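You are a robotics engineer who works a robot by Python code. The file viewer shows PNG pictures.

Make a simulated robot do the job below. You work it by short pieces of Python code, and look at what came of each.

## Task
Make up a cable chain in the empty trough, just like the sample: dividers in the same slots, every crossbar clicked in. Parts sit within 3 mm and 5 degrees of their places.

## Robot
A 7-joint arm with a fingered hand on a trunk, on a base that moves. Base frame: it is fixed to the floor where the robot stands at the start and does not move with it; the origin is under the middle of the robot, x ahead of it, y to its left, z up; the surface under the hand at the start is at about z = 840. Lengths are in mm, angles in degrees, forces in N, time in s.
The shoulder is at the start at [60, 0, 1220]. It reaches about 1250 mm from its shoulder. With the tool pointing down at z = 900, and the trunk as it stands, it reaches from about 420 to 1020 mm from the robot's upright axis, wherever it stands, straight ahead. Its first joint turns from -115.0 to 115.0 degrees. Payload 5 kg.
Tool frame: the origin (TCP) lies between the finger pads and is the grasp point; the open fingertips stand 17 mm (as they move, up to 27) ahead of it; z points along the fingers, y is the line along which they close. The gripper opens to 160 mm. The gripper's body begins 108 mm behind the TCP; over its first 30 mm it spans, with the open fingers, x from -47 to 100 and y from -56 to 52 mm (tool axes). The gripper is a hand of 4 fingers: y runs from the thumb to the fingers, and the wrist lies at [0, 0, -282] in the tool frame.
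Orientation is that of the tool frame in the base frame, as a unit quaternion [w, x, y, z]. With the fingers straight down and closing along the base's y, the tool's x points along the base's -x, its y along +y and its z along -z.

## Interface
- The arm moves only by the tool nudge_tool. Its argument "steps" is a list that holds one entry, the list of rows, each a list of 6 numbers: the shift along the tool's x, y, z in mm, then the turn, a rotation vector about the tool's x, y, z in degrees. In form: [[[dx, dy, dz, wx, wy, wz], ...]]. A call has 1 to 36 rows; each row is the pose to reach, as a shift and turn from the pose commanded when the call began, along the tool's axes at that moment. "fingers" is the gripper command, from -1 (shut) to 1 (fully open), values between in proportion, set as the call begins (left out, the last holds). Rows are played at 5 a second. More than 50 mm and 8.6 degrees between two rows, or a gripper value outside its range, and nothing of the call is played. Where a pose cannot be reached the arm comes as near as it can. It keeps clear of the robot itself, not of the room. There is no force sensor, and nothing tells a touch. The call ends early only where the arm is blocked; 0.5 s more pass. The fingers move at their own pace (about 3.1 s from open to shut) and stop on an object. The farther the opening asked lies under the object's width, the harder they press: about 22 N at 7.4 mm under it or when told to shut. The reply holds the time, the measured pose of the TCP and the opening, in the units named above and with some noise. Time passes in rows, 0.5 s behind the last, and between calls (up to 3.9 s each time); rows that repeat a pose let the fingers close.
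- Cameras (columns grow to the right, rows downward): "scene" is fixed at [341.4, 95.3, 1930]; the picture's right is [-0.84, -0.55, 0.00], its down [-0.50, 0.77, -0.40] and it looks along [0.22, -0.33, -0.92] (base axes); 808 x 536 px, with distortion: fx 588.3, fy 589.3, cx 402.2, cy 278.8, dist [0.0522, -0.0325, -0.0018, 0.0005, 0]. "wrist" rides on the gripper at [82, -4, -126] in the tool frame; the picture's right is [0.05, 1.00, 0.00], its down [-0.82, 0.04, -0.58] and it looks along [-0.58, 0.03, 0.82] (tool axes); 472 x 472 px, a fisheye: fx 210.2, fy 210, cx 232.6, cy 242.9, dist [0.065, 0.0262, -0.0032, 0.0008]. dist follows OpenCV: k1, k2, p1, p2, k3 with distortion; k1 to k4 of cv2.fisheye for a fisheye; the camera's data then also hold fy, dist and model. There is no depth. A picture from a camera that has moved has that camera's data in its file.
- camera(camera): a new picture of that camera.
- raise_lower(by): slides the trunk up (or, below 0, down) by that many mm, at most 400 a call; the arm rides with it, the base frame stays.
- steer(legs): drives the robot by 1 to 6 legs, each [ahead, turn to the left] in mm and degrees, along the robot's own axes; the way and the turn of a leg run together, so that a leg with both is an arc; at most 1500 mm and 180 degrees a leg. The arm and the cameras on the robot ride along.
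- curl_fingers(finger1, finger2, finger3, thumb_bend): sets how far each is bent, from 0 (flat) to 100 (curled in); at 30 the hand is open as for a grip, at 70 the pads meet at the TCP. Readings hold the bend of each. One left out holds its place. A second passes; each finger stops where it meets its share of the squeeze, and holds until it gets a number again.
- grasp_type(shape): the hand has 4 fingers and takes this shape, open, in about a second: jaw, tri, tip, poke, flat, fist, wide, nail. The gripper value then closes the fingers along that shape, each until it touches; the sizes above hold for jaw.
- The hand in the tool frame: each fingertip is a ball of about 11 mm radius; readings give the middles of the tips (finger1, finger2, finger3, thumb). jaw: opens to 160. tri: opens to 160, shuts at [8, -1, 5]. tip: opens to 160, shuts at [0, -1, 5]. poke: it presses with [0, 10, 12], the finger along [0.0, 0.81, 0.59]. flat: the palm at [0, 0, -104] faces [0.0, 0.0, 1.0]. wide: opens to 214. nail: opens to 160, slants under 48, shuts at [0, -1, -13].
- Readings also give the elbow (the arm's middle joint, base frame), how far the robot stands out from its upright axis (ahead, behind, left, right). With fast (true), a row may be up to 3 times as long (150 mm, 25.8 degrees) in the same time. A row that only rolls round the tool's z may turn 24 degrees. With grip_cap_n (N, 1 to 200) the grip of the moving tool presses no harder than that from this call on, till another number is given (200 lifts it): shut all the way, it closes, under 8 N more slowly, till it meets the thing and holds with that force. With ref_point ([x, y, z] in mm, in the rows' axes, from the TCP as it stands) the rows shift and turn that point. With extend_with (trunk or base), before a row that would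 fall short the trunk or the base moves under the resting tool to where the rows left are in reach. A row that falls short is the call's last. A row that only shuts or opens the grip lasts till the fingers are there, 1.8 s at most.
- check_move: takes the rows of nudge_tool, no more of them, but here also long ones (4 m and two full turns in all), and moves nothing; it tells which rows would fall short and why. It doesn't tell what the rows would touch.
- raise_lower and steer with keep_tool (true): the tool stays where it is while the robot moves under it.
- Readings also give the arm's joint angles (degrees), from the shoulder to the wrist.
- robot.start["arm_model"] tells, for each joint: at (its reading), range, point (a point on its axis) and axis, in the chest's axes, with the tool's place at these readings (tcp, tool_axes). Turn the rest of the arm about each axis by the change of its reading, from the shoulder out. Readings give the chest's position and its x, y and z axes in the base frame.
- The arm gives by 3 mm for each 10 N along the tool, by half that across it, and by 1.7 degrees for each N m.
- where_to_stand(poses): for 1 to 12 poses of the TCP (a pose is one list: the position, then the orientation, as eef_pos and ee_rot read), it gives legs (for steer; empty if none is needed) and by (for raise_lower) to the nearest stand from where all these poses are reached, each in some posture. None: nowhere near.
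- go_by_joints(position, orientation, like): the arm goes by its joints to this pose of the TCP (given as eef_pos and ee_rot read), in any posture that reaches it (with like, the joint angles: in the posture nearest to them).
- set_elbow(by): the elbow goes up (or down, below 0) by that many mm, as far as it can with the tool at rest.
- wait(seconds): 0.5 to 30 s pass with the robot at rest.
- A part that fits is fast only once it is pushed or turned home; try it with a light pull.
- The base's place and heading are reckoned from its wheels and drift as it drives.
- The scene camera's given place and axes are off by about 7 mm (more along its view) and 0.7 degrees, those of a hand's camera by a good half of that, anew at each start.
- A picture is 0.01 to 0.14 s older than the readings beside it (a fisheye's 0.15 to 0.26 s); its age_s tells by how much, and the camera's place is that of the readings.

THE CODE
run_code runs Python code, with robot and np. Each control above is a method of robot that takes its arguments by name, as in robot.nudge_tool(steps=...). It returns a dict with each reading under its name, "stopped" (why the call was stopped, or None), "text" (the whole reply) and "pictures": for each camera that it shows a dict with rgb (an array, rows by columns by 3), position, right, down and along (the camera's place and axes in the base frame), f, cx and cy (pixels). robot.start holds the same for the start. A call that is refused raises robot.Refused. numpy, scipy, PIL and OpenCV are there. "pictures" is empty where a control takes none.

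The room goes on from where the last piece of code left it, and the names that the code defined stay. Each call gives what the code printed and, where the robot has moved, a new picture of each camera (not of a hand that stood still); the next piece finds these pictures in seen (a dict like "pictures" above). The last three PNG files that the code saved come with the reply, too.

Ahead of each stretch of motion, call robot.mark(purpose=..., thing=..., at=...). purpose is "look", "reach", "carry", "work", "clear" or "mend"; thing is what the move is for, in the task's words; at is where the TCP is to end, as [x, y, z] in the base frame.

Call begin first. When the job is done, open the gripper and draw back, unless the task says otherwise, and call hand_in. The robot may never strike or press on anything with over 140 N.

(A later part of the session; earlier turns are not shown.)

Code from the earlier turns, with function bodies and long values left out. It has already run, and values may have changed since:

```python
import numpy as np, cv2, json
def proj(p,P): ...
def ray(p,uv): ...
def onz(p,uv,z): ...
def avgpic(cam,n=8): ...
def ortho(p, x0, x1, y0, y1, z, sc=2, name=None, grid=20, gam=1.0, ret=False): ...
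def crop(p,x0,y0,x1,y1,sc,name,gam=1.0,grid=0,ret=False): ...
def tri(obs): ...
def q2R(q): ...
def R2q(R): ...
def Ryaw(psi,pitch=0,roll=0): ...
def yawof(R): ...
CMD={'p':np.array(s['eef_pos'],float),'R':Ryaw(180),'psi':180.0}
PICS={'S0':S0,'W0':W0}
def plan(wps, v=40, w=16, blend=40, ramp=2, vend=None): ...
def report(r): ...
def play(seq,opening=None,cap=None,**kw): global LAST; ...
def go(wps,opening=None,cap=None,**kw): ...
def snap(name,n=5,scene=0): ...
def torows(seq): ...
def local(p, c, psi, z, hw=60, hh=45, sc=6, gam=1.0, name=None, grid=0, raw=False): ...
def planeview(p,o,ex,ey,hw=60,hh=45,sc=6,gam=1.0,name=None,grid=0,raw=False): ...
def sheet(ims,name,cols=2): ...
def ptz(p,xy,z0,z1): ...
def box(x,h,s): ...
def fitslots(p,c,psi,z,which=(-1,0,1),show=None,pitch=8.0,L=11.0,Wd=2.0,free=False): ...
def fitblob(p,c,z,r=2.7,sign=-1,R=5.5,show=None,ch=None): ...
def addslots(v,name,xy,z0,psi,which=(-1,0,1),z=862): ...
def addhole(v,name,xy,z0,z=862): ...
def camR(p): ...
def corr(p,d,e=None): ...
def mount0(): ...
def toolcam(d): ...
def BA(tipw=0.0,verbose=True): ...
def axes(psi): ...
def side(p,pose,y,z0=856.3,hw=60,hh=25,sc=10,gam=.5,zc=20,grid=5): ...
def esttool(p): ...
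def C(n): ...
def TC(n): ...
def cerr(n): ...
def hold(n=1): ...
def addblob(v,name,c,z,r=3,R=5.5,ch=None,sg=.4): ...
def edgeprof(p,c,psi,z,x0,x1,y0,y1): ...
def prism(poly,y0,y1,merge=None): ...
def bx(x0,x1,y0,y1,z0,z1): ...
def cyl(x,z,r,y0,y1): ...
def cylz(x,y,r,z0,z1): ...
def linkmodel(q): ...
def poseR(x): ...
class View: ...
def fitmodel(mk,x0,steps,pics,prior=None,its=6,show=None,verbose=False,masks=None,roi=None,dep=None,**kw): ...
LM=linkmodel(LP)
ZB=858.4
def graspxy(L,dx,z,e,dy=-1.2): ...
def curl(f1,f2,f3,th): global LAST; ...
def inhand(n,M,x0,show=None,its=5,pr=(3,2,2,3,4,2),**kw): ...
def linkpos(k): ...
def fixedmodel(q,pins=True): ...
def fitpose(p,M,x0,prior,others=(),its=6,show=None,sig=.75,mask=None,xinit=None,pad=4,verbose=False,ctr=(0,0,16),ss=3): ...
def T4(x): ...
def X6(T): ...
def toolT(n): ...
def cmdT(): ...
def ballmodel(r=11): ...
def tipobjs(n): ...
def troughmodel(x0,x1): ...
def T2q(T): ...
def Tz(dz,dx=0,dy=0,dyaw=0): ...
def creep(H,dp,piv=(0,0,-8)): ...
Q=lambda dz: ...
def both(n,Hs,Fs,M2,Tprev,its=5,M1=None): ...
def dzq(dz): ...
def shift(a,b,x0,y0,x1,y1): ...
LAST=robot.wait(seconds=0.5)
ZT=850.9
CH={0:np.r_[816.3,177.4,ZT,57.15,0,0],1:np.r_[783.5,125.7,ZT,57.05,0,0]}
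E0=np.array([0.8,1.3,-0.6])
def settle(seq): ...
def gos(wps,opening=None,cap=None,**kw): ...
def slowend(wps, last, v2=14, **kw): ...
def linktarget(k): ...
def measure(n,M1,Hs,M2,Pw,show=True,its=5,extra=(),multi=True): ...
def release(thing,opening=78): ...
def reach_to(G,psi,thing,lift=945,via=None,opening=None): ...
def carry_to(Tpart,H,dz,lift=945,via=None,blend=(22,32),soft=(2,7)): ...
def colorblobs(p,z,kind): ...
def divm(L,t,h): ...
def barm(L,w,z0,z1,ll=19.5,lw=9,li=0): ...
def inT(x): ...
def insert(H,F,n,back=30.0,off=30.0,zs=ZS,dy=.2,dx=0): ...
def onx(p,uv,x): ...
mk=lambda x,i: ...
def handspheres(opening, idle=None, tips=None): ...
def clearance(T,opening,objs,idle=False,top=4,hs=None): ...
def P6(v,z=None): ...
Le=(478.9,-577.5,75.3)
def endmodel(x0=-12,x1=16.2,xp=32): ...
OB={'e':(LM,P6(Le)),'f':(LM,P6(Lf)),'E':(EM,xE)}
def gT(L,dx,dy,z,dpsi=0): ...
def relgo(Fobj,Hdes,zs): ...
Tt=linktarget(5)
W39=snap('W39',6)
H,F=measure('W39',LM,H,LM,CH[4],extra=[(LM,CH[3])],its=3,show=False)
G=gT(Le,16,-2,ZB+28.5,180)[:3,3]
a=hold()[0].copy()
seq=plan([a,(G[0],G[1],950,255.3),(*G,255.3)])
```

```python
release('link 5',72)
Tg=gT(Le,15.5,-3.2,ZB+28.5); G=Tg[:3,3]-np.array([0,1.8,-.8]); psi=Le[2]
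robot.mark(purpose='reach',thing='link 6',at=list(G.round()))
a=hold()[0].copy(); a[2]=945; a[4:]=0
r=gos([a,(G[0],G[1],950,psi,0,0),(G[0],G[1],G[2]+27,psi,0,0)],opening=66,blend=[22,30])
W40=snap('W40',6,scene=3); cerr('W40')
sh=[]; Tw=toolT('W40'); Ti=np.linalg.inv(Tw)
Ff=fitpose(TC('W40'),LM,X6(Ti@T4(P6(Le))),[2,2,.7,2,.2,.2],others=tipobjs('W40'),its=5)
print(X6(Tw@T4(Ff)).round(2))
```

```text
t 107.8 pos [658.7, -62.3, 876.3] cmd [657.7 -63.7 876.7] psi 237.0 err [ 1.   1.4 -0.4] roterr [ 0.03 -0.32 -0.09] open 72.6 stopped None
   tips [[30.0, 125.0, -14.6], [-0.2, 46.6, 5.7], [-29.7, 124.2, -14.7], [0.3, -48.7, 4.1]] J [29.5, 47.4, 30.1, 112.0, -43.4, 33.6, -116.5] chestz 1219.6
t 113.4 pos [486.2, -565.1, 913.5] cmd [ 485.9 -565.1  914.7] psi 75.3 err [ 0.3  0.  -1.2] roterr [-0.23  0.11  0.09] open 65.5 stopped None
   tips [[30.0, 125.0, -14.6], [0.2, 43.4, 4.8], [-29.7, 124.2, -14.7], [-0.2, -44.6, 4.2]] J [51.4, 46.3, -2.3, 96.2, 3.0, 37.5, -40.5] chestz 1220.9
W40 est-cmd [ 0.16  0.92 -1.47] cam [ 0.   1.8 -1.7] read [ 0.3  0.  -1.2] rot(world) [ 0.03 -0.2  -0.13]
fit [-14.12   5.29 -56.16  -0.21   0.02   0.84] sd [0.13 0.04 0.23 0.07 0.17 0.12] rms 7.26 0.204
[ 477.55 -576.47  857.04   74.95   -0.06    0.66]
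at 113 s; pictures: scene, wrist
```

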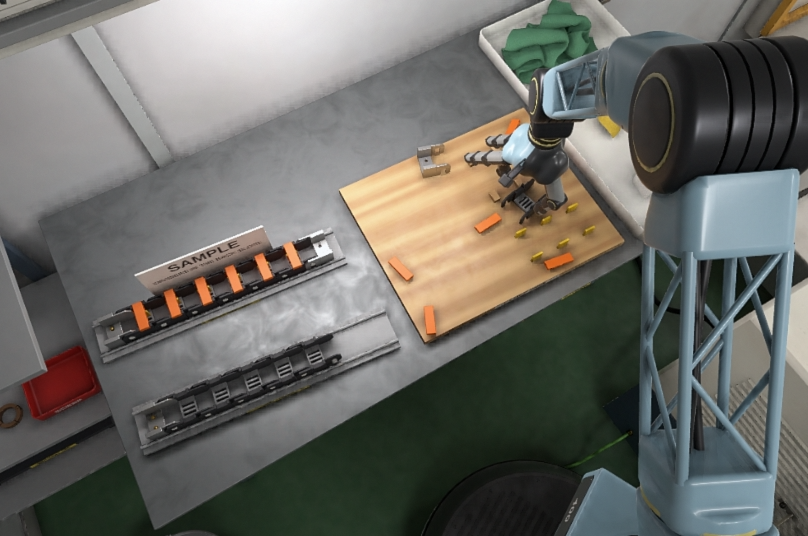

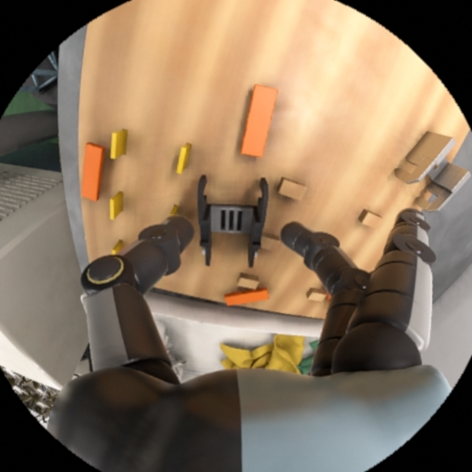

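```python
Ff2=Ff.copy(); Ff2[1]-=.25; Ff2[2]+=.6; Ff2[4:]=0
r=play(relgo(Ff2,[-15.5,2.6,-28.3,0,0,0],(24,18,11,5,1,0)))
r=play(hold(2),opening=40)
W41=snap('W41',4); cerr('W41'); sh=[]
H=fitpose(TC('W41'),LM,[-15.3,1.2,-28,0,0,0],[4,3,2,3,4,2],others=tipobjs('W41'))
Tt=linktarget(6); carry_to.psi=57
robot.mark(purpose='carry',thing='link 6',at=list((Tt@np.linalg.inv(T4(H)))[:3,3].round()))
r=carry_to(Tt,H*[1,1,1,1,0,0],41)
W42=snap('W42',6); cerr('W42')
H,F=measure('W42',LM,H,LM,CH[5],extra=[(LM,CH[4])])
```

```text
t 114.8 pos [483.7, -561.6, 885.4] cmd [ 484.  -563.2  887.4] psi 75.1 err [-0.3  1.6 -2. ] roterr [-0.16  0.02 -0.21] open 65.5 stopped None
   tips [[30.0, 125.0, -14.6], [0.2, 43.4, 4.8], [-29.7, 124.2, -14.7], [-0.2, -44.6, 4.2]] J [51.5, 48.4, -2.1, 96.4, 3.0, 35.1, -40.6] chestz 1220.9
t 116.3 pos [483.5, -561.6, 885.4] cmd [ 484.  -563.2  887.4] psi 75.1 err [-0.5  1.6 -2. ] roterr [-0.16  0.02 -0.12] open 51.4 stopped None
   tips [[30.0, 106.5, 0.0], [-0.4, 34.8, 5.1], [-29.9, 106.2, -1.0], [0.7, -38.3, 2.6]] J [51.5, 48.4, -2.1, 96.4, 3.0, 35.1, -40.6] chestz 1220.9
W41 est-cmd [ 0.38  1.36 -1.52] cam [ 1.2  1.1 -1. ] read [-0.5  1.6 -2. ] rot(world) [-0.04 -0.14  0.14]
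fit [-16.62   1.17 -27.62  -1.28  -0.19   0.54] sd [0.14 0.04 0.16 0.07 0.28 0.14] rms 5.02 0.114
t 120.3 pos [626.3, -110.5, 919.9] cmd [ 627.3 -112.6  920.1] psi 58.2 err [-1.   2.1 -0.2] roterr [-0.2  -0.11 -0.23] open 50.8 stopped None
   tips [[29.4, 94.4, 4.1], [-0.4, 34.8, 5.1], [-30.6, 95.3, 4.8], [0.3, -37.0, 3.0]] J [4.9, 36.9, -7.5, 116.9, 10.1, 26.7, 11.7] chestz 1220.7
W42 est-cmd [-0.56  2.28 -0.13] cam [-0.1  2.5 -0.1] read [-1.   2.1 -0.2] rot(world) [-0.16 -0.13  0.19]
fit [-16.01   1.14 -27.77  -1.08  -1.88   0.94] sd [0.08 0.03 0.11 0.05 0.19 0.1 ] rms 7.64 0.202
fit [ 43.35  -0.45 -70.3   -1.17  -0.17   0.18] sd [0.1  0.05 0.27 0.09 0.17 0.14] rms 5.52 0.135
fit [-16.04   1.13 -27.78  -1.09  -1.85   0.92] sd [0.08 0.04 0.11 0.05 0.19 0.1 ] rms 7.33 0.187
fit [ 43.4   -0.4  -70.26  -1.13  -0.21  -0.02] sd [0.09 0.05 0.24 0.08 0.17 0.13] rms 4.87 0.116
   F0 [ 43.33  -1.69 -69.04  -1.36  -0.06   0.19]
held part in the frame of the one before [-59.3    0.35  42.69   0.04  -1.64   0.93]
world: held [ 617.46 -123.45  892.21   57.28   -1.78    0.72] before [650.04 -73.77 849.67  57.23  -0.14  -0.21]
at 120 s; pictures: scene, wrist, a.png
```

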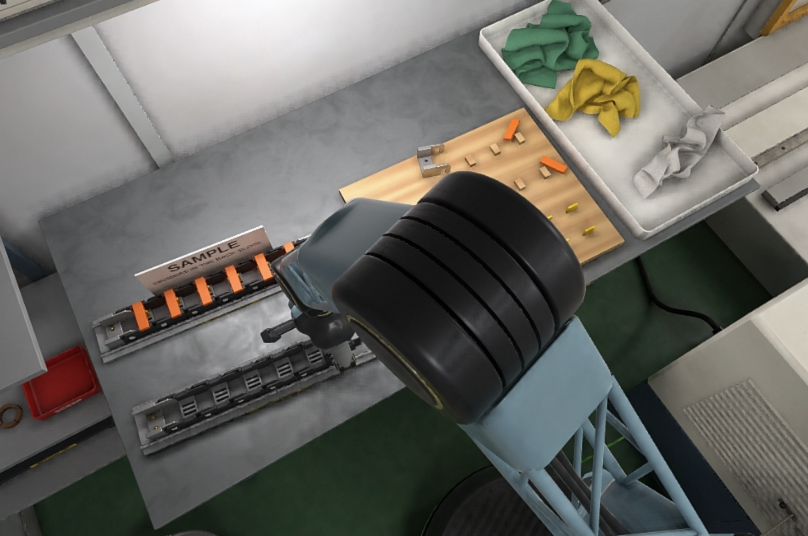

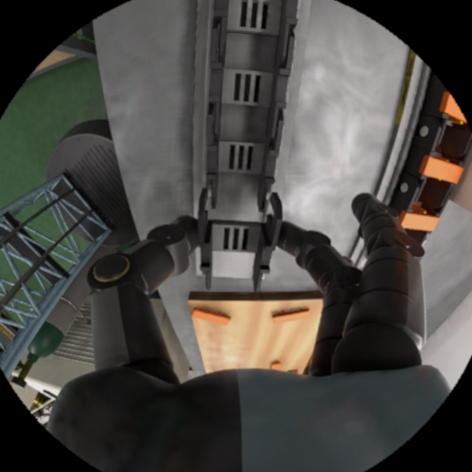

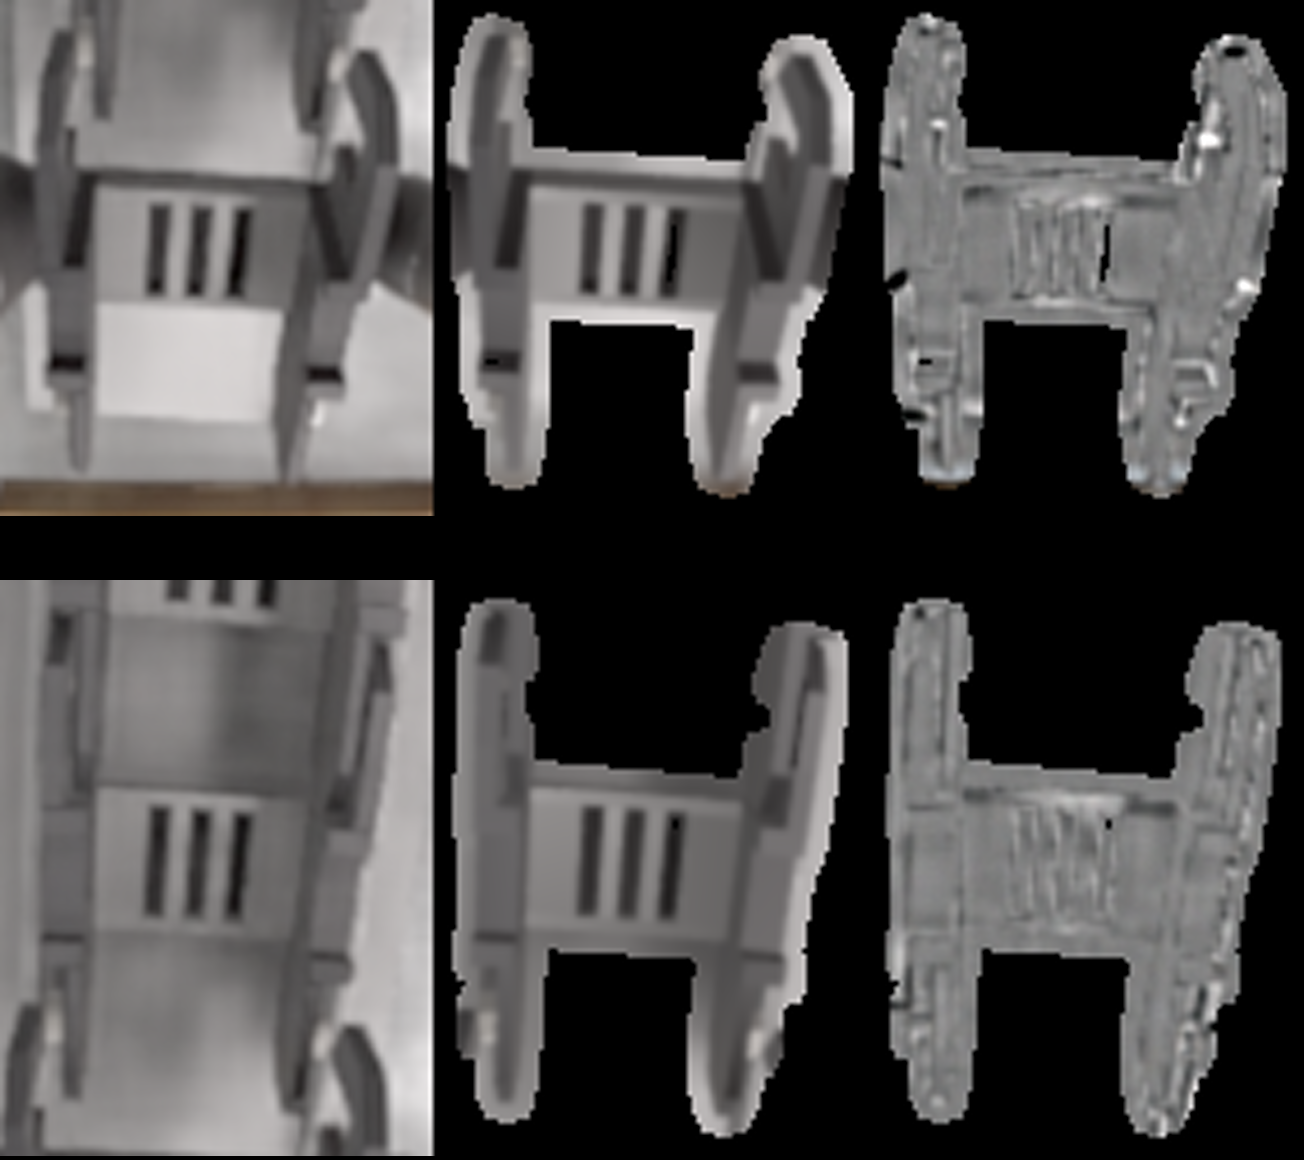

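```python
from scipy.ndimage import gaussian_filter1d
def flange(p,pose,xr=(-25,15)):
    R=poseR(pose); out=[]
    for y0,y1 in [(-48,-39),(39,48)]:
        ys=np.arange(y0,y1,.1); P=pose[:3]+np.arange(*xr,1.)[:,None,None]*R[:,0]+ys[None,:,None]*R[:,1]
        uv=proj(p,P).astype(np.float32); g=cv2.remap(p['rgb'].mean(2).astype(np.float32),uv[...,0],uv[...,1],cv2.INTER_CUBIC).mean(0)
        d=gaussian_filter1d(g,4,order=1); out.append(round(ys[np.argmax(np.abs(d[8:-8]))+8],2))
    return out
fl=flange(TC('W42'),F); print(fl); off=np.mean(fl)
dy=float(np.clip(.1+off*.5,-.3,.4)); print(dy)
r=insert(H,F,'W42',dx=-.1,dy=dy,zs=(39.5,35.5,31,26,20,13,7,2,-1.5,-3))
W43=snap('W43',6); cerr('W43')
H,F=measure('W43',LM,H,LM,CH[5],extra=[(LM,CH[4])],its=3,show=False)
print(inT(X6(toolT('W43')@T4(H))).round(2),flange(TC('W43'),F))
```

```text
[np.float64(-46.2), np.float64(44.3)]
-0.3
start offset [ 0.79  0.48 42.69  0.37 -1.64  0.93]
t 122.5 pos [627.5, -111.8, 877.4] cmd [ 627.6 -112.5  874. ] psi 57.8 err [-0.1  0.7  3.4] roterr [-0.12  0.18 -0.11] open 51.1 stopped None
   tips [[29.4, 94.4, 4.1], [-0.4, 34.8, 5.1], [-30.6, 95.3, 4.8], [0.3, -37.0, 3.0]] J [3.4, 41.5, -8.3, 116.4, 9.9, 22.4, 13.4] chestz 1220.9
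W43 est-cmd [0.29 1.29 3.31] cam [0.6 1.8 3.2] read [-0.1  0.7  3.4] rot(world) [ 0.05 -0.13  0.03]
fit [-16.01   1.09 -27.34  -1.2   -2.02   1.  ] sd [0.16 0.04 0.18 0.07 0.24 0.13] rms 5.17 0.126
fit [ 43.78   0.6  -25.49  -0.88  -1.7    1.16] sd [0.05 0.03 0.13 0.07 0.14 0.11] rms 5.62 0.141
fit [-15.98   1.1  -27.27  -1.21  -1.98   0.97] sd [0.16 0.04 0.18 0.07 0.23 0.13] rms 4.97 0.117
fit [ 43.79   0.61 -25.49  -0.88  -1.69   1.19] sd [0.05 0.03 0.13 0.07 0.14 0.11] rms 5.38 0.132
   F0 [ 44.18   0.34 -25.19  -0.83  -1.53   1.01]
held part in the frame of the one before [-59.8   -0.43  -0.    -0.32  -0.29  -0.24]
world: held [ 618.41 -125.06  850.42   56.63   -0.46   -0.05] before [650.66 -74.7  850.6   56.95  -0.17   0.19]
[-361.61    0.2    -0.48   -0.27   -0.46   -0.05] [np.float64(-44.0), np.float64(44.7)]
at 122 s; pictures: scene, wrist
```

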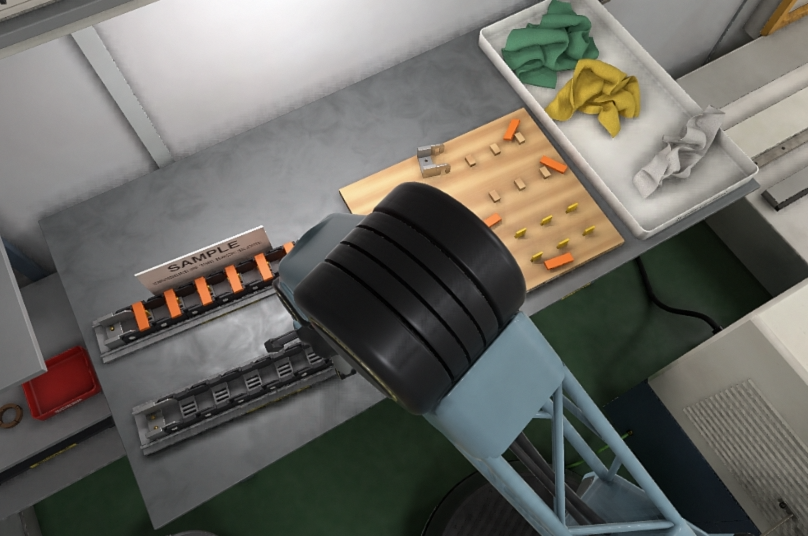

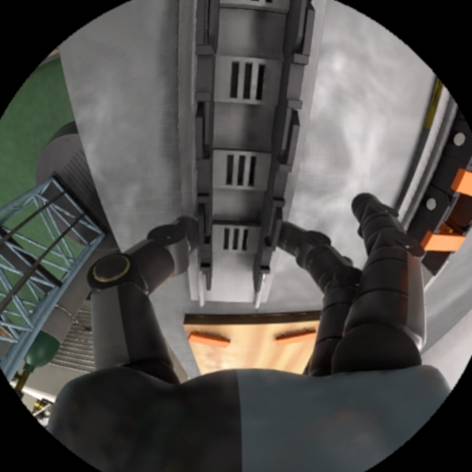

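```python
CH[5]=np.r_[650.7,-74.5,ZT,57.0,0,0]; CH[6]=np.r_[618.3,-124.9,ZT,56.7,0,0]
def endmodel(xb=14,xp=30,xh=2,xe=14.65,yoi=24.3):
    M=[]; H=33; xe=xp+xe; ch=7.75
    for g in (-1,1):
        M.append(bx(-xb,xb,g*20.1,g*27.9,0,H)); a,b=xp-6,xp+6
        M.append(bx(xb,a,g*yoi,g*27.9,0,H)); M.append(bx(a,b,g*yoi,g*27.9,22.1,H)); M.append(prism([(b,0),(xe-ch+.01,0),(xe,ch),(xe,H-ch),(xe-ch+.01,H),(b,H)],g*yoi,g*27.9))
        M.append(cylz(xh,g*10,3.1,0,4.6))
    M.append(bx(-xb,xb,-20.1,20.1,0,4.55)); return M
VL=['W36','W37','W2','W3','W4']
x0=[14,30,2,14.65,24.3]; st=[.3]*5; pr=[1,2,2,1,1]
for v in VL:
    x0+=([700.3,-545,ZB,-134,0,0] if v in('W36','W37') else [697,-544,ZB,-139.5,0,0]); st+=[.3,.3,.4,.6,0,0]; pr+=[2,2,.7,3,1,1]
mk=lambda x,i:[(endmodel(*x[:5]),x[5+6*i:11+6*i])]
sh=[]; x,sd,rms=fitmodel(mk,x0,st,[C(v) for v in VL],prior=pr,its=9,show=sh,dep=lambda k,i:k<5 or (k-5)//6==i,sig=.75)
print(x[:5].round(2),rms); print(x[5:].reshape(-1,6).round(2)); XE=x.copy()
sheet([cv2.resize(i,None,fx=.7,fy=.7) for i in sh[:4]],'a.png',2)
```

```text
[14.   30.39  1.99 14.67 24.16] [ 6.84 16.28  9.26  8.9  11.77]
[[ 699.71 -544.15  858.59 -134.38    0.      0.  ]
 [ 700.04 -544.1   858.25 -134.38    0.      0.  ]
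 [ 697.25 -543.82  859.22 -140.32    0.      0.  ]
 [ 697.89 -543.79  859.17 -139.89    0.      0.  ]
 [ 697.38 -544.08  858.15 -139.75    0.      0.  ]]
at 122 s; pictures: a.png
```

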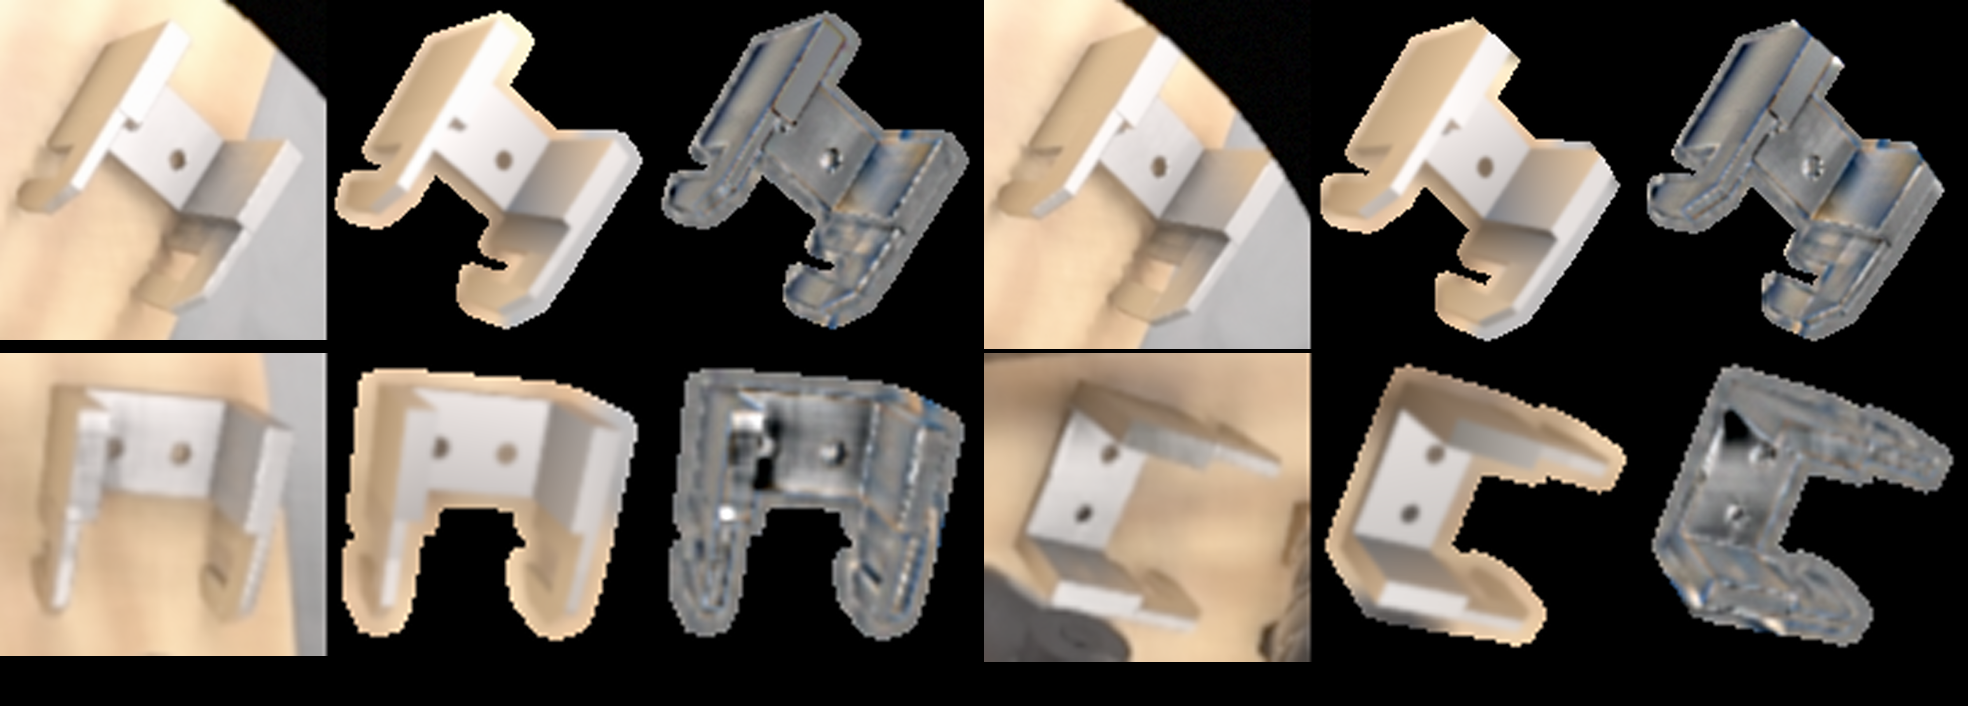

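```python
EM=endmodel(14,30.2,2,14.67,24.2); LE=(699.9,-544.1,-134.4)
release('link 6',74)
Tg=gT(LE,5,1.2,ZB+27.5,180); G=Tg[:3,3]-E0
reach_to(G,LE[2]+180,'moving-end bracket')
r=play(hold(2),opening=40)
W44=snap('W44',4); cerr('W44'); sh=[]
H=fitpose(TC('W44'),EM,[5,1.2,-27.5,180,0,0],[4,3,2,3,4,2],others=tipobjs('W44'),show=sh); sheet(sh,'c.png',1)
Tt=linktarget(7)@Tz(0,-.2); carry_to.psi=237
robot.mark(purpose='carry',thing='moving-end bracket',at=list((Tt@np.linalg.inv(T4(H)))[:3,3].round()))
r=carry_to(Tt,H*[1,1,1,1,0,0],41)
W45=snap('W45',6); cerr('W45')
H,F=measure('W45',EM,H,LM,CH[6],extra=[(LM,CH[5])])
```

```text
t 124.2 pos [627.8, -111.5, 874.7] cmd [ 627.6 -112.5  874. ] psi 57.8 err [0.2 1.  0.7] roterr [-0.22  0.12 -0.11] open 74.1 stopped None
   tips [[30.5, 122.8, -14.3], [-0.4, 47.1, 6.3], [-29.9, 124.2, -14.4], [0.2, -49.8, 4.0]] J [3.4, 41.7, -8.3, 116.4, 9.9, 22.0, 13.4] chestz 1220.7
t 128.0 pos [696.0, -550.2, 884.4] cmd [ 696.5 -549.8  886.5] psi 45.6 err [-0.5 -0.4 -2.1] roterr [ 0.11  0.04 -0.05] open 74.0 stopped None
   tips [[30.6, 123.3, -15.2], [-0.4, 47.1, 6.3], [-30.7, 125.3, -15.3], [0.2, -49.8, 4.0]] J [35.4, 61.2, -10.1, 68.6, 11.5, 51.1, -3.2] chestz 1220.7
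t 130.1 pos [696.1, -550.2, 884.3] cmd [ 696.5 -549.8  886.5] psi 45.6 err [-0.4 -0.4 -2.2] roterr [-0.04  0.11 -0.05] open 49.5 stopped None
   tips [[29.6, 96.7, 3.5], [-0.1, 35.2, 6.1], [-29.8, 95.9, 4.4], [-0.5, -37.8, 4.0]] J [35.4, 61.2, -10.1, 68.8, 11.5, 51.0, -3.2] chestz 1220.7
W44 est-cmd [ 0.48  0.61 -1.71] cam [ 1.3  1.6 -1.2] read [-0.4 -0.4 -2.2] rot(world) [ 0.03 -0.06  0.01]
fit [  5.19   1.19 -26.43 180.32  -0.54  -0.89] sd [0.12 0.05 0.21 0.13 0.27 0.16] rms 12.29 0.399
t 136.5 pos [587.4, -170.9, 919.5] cmd [ 586.4 -171.6  918.9] psi 236.6 err [1.  0.7 0.6] roterr [ 0.16 -0.05  0.38] open 49.5 stopped None
   tips [[29.9, 94.9, 4.9], [-0.1, 35.2, 6.1], [-29.6, 95.3, 4.9], [-0.5, -37.8, 4.0]] J [43.6, 39.7, 31.2, 120.3, -40.7, 30.6, -128.5] chestz 1220.7
W45 est-cmd [0.56 1.38 0.3 ] cam [0.1 2.1 0. ] read [1.  0.7 0.6] rot(world) [-0.02 -0.18 -0.32]
fit [  5.57   1.28 -26.18 180.27   1.95  -0.95] sd [0.17 0.09 0.25 0.13 0.31 0.24] rms 9.72 0.338
fit [ -56.27    1.03  -68.43 -179.45    0.14    0.11] sd [0.35 0.06 0.43 0.2  0.19 0.16] rms 5.7 0.153
fit [  5.59   1.29 -26.23 180.24   1.78  -1.01] sd [0.17 0.09 0.25 0.13 0.31 0.25] rms 9.65 0.33
fit [ -56.54    1.04  -68.63 -179.43    0.11    0.05] sd [0.35 0.06 0.44 0.22 0.19 0.17] rms 5.51 0.148
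   F0 [ -54.98    0.7   -68.42 -179.56    0.09    0.16]
held part in the frame of the one before [-62.21   0.4   42.29  -0.32   1.67  -1.05]
world: held [ 585.02 -175.58  893.     56.5     1.69   -1.17] before [ 619.46 -123.79  850.69   56.82    0.02   -0.11]
at 136 s; pictures: scene, wrist, c.png, a.png
```

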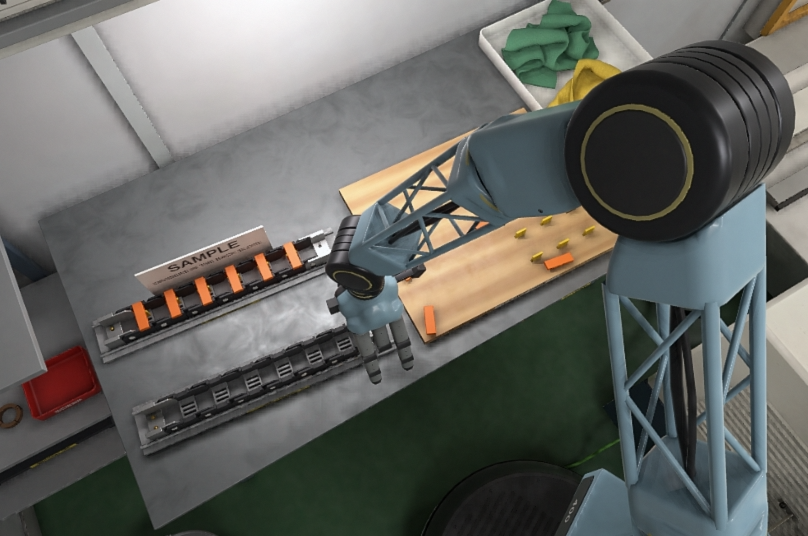

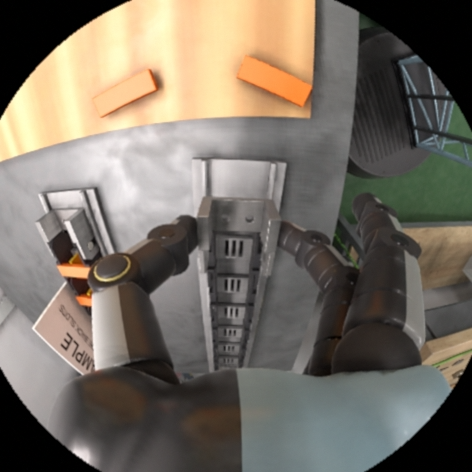

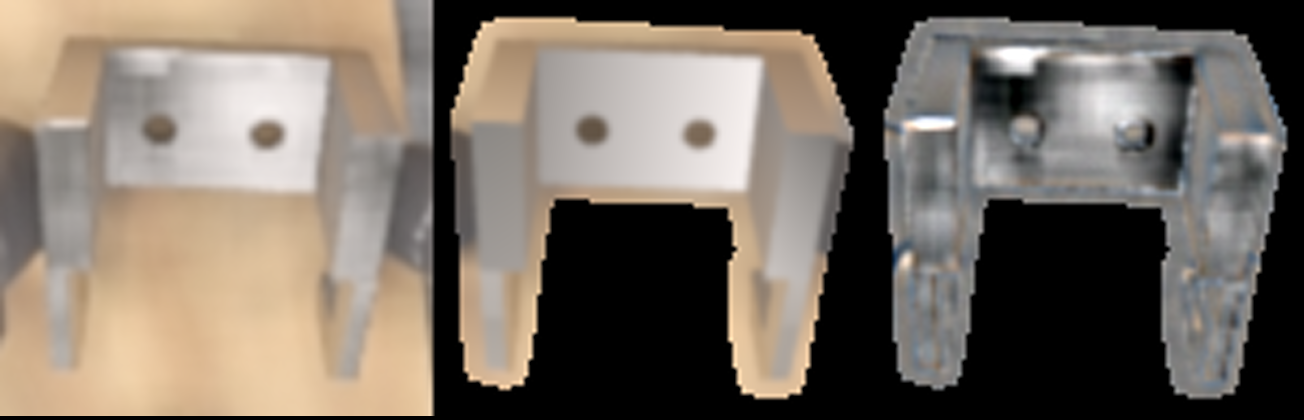

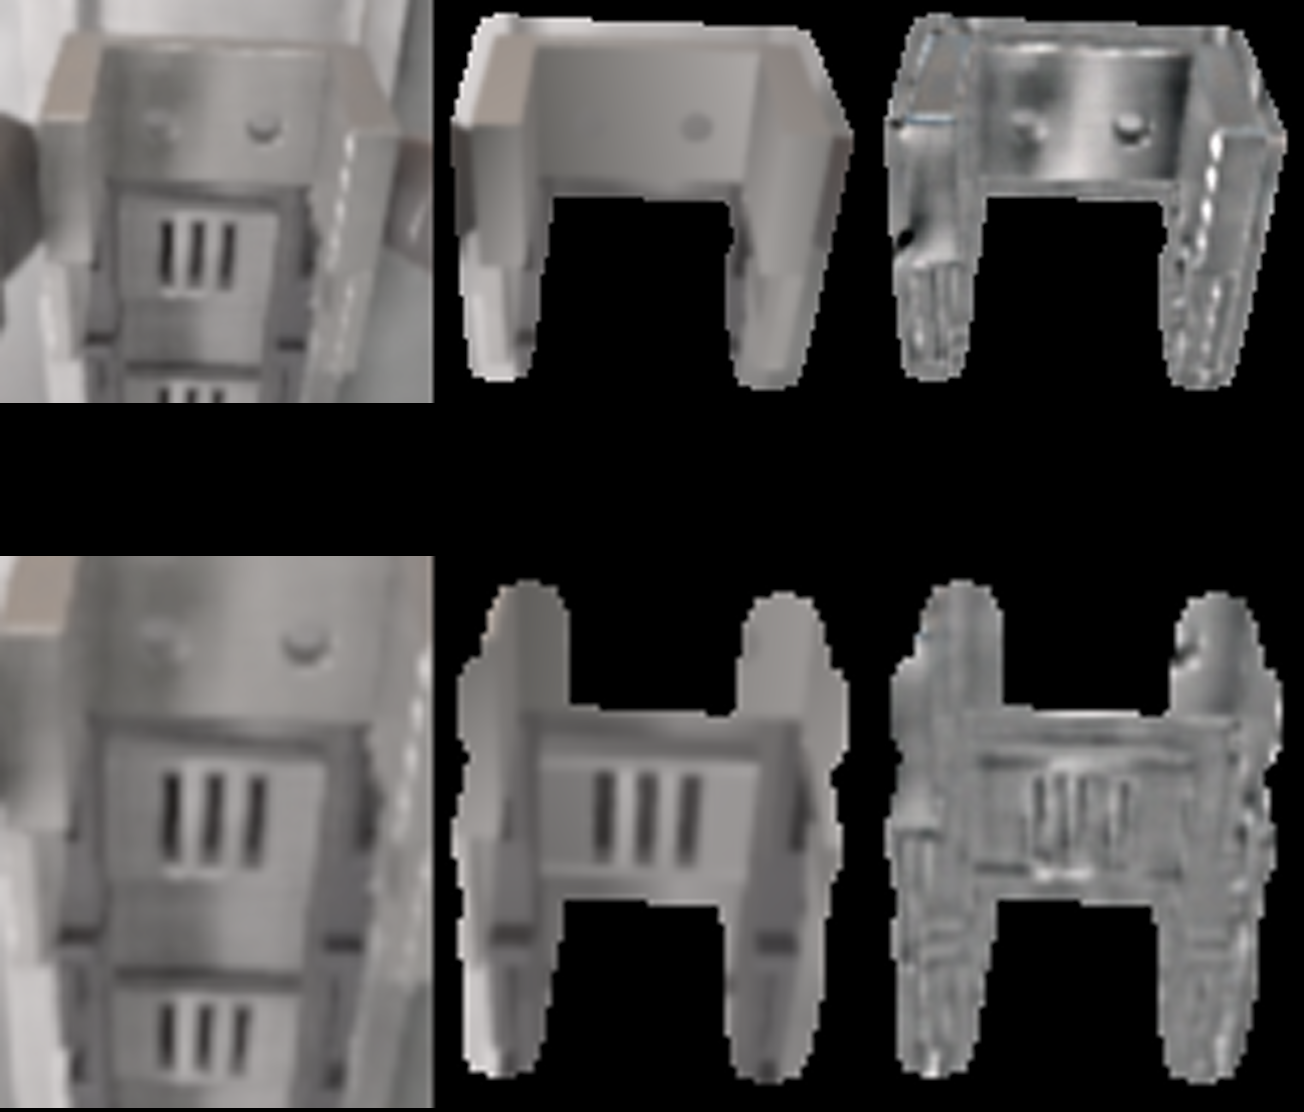

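```python
print(CMD, H, F)
print(LAST.keys() if hasattr(LAST,'keys') else LAST)
import inspect
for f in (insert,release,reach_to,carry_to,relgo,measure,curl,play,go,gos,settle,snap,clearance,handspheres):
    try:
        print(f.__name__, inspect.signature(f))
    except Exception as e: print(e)
from PIL import Image
Image.fromarray(PICS['W45']['rgb']).resize((944,944),Image.LANCZOS).save('w.png')
```

```text
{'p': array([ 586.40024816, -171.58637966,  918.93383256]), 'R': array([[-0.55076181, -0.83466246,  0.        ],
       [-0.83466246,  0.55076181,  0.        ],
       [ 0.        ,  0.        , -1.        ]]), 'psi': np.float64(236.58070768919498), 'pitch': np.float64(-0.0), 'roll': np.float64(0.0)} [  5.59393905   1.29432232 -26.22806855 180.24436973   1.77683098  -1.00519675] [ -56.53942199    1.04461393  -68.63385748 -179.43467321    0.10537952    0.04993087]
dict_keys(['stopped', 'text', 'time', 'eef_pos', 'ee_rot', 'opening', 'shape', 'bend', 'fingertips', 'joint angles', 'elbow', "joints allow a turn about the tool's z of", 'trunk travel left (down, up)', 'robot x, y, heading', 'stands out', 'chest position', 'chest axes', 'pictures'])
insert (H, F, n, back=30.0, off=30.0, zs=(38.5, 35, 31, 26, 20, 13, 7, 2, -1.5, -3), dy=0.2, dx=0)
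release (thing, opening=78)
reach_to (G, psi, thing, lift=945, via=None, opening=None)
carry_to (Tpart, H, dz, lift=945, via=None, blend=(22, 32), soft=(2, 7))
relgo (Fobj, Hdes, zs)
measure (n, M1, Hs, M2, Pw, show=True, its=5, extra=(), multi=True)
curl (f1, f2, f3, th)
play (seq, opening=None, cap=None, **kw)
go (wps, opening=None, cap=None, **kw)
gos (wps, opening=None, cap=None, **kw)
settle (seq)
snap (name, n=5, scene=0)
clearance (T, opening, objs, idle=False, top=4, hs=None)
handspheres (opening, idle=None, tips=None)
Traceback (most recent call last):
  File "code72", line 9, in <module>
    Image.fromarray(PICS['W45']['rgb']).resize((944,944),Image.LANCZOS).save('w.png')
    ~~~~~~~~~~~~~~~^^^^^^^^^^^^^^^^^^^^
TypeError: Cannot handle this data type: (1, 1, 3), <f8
at 136 s; pictures: none, as the robot has not moved
```

```python
im=PICS['W45']['rgb']; print(im.shape, im.max())
Image.fromarray(np.clip(im,0,255).astype(np.uint8)).resize((944,944),Image.LANCZOS).save('w.png')
import dis
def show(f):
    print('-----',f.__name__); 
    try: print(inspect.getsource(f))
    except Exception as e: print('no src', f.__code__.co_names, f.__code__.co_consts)
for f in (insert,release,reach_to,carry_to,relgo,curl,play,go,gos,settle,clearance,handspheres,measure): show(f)
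```

```text
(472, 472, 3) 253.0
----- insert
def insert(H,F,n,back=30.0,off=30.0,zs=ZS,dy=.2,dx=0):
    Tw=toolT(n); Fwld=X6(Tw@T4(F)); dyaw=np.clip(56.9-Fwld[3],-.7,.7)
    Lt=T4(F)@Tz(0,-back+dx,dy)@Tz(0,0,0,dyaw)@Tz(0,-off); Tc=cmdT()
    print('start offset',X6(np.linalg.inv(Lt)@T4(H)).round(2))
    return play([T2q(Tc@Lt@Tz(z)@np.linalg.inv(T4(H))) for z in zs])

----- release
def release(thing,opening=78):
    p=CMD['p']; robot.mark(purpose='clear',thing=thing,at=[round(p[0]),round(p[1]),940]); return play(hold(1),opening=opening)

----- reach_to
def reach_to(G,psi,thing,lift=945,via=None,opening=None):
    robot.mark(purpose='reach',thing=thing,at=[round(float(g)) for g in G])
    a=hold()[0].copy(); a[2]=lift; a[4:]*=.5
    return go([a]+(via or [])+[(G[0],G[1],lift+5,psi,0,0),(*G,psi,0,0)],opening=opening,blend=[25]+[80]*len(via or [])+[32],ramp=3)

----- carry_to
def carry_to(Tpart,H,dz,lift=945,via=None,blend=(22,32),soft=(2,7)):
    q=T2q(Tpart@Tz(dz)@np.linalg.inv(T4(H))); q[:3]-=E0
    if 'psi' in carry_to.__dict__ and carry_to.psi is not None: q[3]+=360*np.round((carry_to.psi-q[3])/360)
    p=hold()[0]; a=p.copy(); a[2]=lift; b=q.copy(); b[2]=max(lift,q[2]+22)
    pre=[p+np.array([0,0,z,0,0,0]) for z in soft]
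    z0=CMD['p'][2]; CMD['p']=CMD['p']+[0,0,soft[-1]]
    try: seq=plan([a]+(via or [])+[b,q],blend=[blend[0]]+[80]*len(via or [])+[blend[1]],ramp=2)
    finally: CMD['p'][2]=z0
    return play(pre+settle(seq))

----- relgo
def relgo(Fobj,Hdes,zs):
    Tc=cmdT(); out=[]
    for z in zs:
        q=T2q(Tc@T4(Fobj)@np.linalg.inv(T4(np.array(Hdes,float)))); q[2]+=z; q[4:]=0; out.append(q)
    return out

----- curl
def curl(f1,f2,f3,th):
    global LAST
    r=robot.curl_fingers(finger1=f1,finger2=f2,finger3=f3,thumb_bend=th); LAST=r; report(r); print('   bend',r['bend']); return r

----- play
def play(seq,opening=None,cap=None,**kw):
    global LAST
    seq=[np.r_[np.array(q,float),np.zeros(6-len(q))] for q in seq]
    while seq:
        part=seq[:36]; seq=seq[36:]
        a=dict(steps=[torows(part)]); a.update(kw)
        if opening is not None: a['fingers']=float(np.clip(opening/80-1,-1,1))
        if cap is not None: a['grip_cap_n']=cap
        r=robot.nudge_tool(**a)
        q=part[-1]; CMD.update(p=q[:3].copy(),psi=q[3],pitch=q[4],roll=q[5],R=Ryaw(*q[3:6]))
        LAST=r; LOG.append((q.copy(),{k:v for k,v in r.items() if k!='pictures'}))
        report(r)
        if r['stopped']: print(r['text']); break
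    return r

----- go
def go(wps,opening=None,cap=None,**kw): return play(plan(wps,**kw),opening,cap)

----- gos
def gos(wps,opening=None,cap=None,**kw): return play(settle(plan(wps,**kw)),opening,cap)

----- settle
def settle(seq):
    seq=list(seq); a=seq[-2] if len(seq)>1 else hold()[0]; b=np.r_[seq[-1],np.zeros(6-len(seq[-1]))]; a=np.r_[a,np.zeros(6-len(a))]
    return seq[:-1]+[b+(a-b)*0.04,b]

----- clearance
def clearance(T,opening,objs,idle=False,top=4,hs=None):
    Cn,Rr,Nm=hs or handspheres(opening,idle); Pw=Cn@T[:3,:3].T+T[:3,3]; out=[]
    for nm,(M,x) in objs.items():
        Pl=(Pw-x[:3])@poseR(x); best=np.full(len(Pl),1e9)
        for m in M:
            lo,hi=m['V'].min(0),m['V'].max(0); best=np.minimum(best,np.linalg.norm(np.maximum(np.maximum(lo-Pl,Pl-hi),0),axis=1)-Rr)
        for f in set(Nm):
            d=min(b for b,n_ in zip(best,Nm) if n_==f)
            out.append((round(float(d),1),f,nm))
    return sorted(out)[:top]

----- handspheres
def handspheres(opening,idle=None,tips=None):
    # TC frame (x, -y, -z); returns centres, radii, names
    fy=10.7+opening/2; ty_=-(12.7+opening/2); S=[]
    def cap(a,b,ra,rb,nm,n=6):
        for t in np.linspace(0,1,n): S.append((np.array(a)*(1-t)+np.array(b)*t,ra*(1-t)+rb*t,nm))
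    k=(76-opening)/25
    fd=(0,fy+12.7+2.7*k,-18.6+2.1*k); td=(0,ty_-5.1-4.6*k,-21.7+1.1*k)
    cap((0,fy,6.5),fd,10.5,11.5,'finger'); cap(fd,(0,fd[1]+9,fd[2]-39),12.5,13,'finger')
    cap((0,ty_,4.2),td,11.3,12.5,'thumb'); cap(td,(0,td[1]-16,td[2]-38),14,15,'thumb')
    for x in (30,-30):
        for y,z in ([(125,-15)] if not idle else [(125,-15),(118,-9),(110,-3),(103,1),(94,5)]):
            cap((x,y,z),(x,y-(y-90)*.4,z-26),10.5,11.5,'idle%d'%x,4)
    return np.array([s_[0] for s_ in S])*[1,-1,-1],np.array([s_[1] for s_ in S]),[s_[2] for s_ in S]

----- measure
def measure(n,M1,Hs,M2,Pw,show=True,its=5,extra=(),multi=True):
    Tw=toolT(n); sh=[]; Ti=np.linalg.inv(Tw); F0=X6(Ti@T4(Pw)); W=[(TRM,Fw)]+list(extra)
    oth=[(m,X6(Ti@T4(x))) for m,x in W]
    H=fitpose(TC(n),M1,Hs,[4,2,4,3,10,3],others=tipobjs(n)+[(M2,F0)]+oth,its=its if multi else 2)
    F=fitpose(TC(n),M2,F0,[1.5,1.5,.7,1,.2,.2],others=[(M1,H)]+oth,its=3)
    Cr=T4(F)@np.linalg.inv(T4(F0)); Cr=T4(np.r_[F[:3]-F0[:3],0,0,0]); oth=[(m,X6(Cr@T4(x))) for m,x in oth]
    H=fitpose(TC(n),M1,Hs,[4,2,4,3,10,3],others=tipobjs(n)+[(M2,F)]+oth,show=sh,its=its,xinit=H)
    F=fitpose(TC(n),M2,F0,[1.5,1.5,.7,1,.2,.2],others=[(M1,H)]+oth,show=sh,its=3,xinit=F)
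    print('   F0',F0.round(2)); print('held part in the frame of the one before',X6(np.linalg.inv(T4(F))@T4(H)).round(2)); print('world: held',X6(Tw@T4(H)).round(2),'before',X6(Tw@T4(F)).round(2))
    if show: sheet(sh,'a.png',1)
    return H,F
at 136 s; pictures: w.png
```

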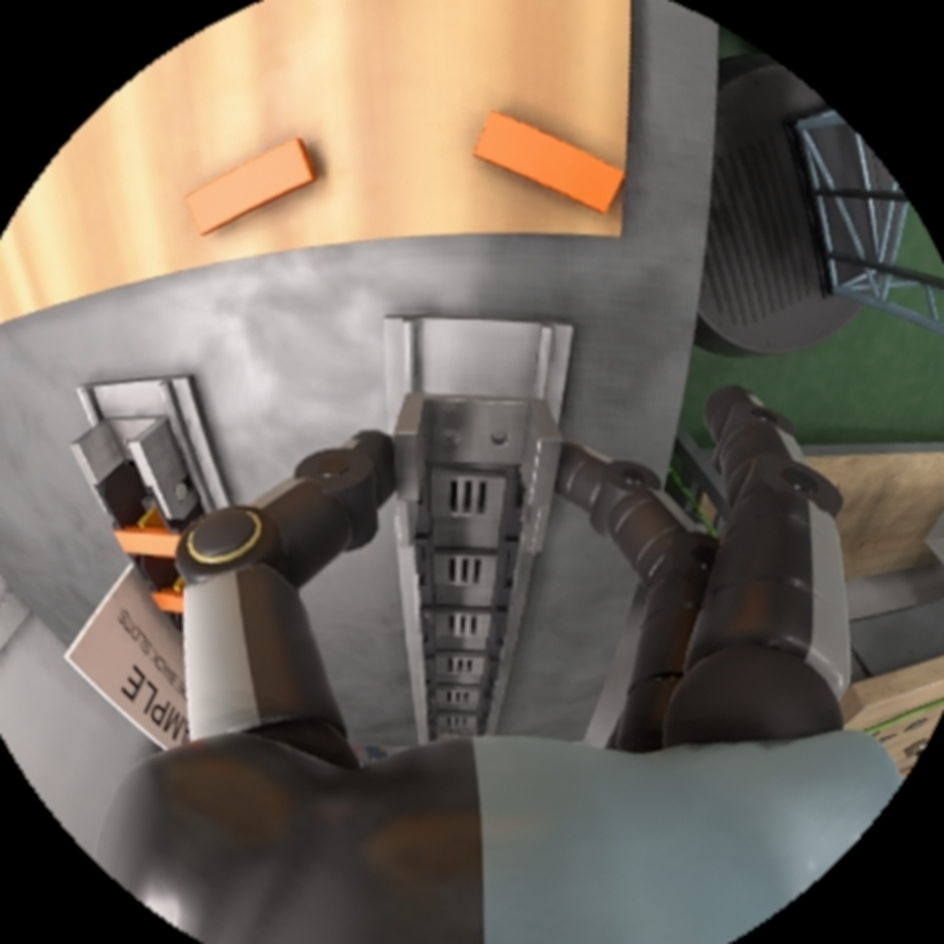

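```python
r=insert(H,F,'W45',off=30.2,dx=-.6,dy=.1,zs=(39.5,35.5,31,26,20,13,7,2,-1.5,-3))
snap('W46',5)
H2,F2=measure('W46',EM,H,LM,CH[6],extra=[(LM,CH[5])],its=3)
```

```text
start offset [-1.41  0.34 42.29 -0.4   1.67 -1.05]
t 138.7 pos [587.7, -170.3, 876.5] cmd [ 587.3 -171.5  873.8] psi 236.9 err [0.4 1.2 2.7] roterr [ 0.3  -0.05  0.08] open 49.4 stopped None
   tips [[29.9, 94.9, 4.9], [-0.1, 35.2, 6.1], [-29.6, 95.3, 4.9], [-0.5, -37.8, 4.0]] J [42.7, 44.3, 28.9, 119.4, -42.8, 26.9, -128.3] chestz 1220.9
fit [  6.77   1.39 -25.48 179.93   3.13  -1.5 ] sd [0.15 0.09 0.23 0.18 0.29 0.23] rms 9.65 0.333
fit [-53.86   1.03 -28.01 180.12   1.84  -1.06] sd [0.22 0.04 0.22 0.12 0.17 0.12] rms 5.5 0.134
fit [  6.82   1.43 -25.26 180.07   3.04  -1.63] sd [0.15 0.09 0.21 0.16 0.28 0.22] rms 9.25 0.311
fit [-53.81   1.03 -27.92 180.19   1.84  -1.08] sd [0.22 0.05 0.23 0.12 0.17 0.12] rms 5.42 0.136
   F0 [-53.51   1.84 -27.65 179.83   1.79  -0.73]
held part in the frame of the one before [-60.68  -0.21   0.71  -0.1    1.2   -0.55]
world: held [ 584.96 -175.25  851.42   56.95    1.25   -0.91] before [ 617.79 -124.21  850.65   57.06    0.05   -0.36]
at 139 s; pictures: scene, wrist, a.png
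```

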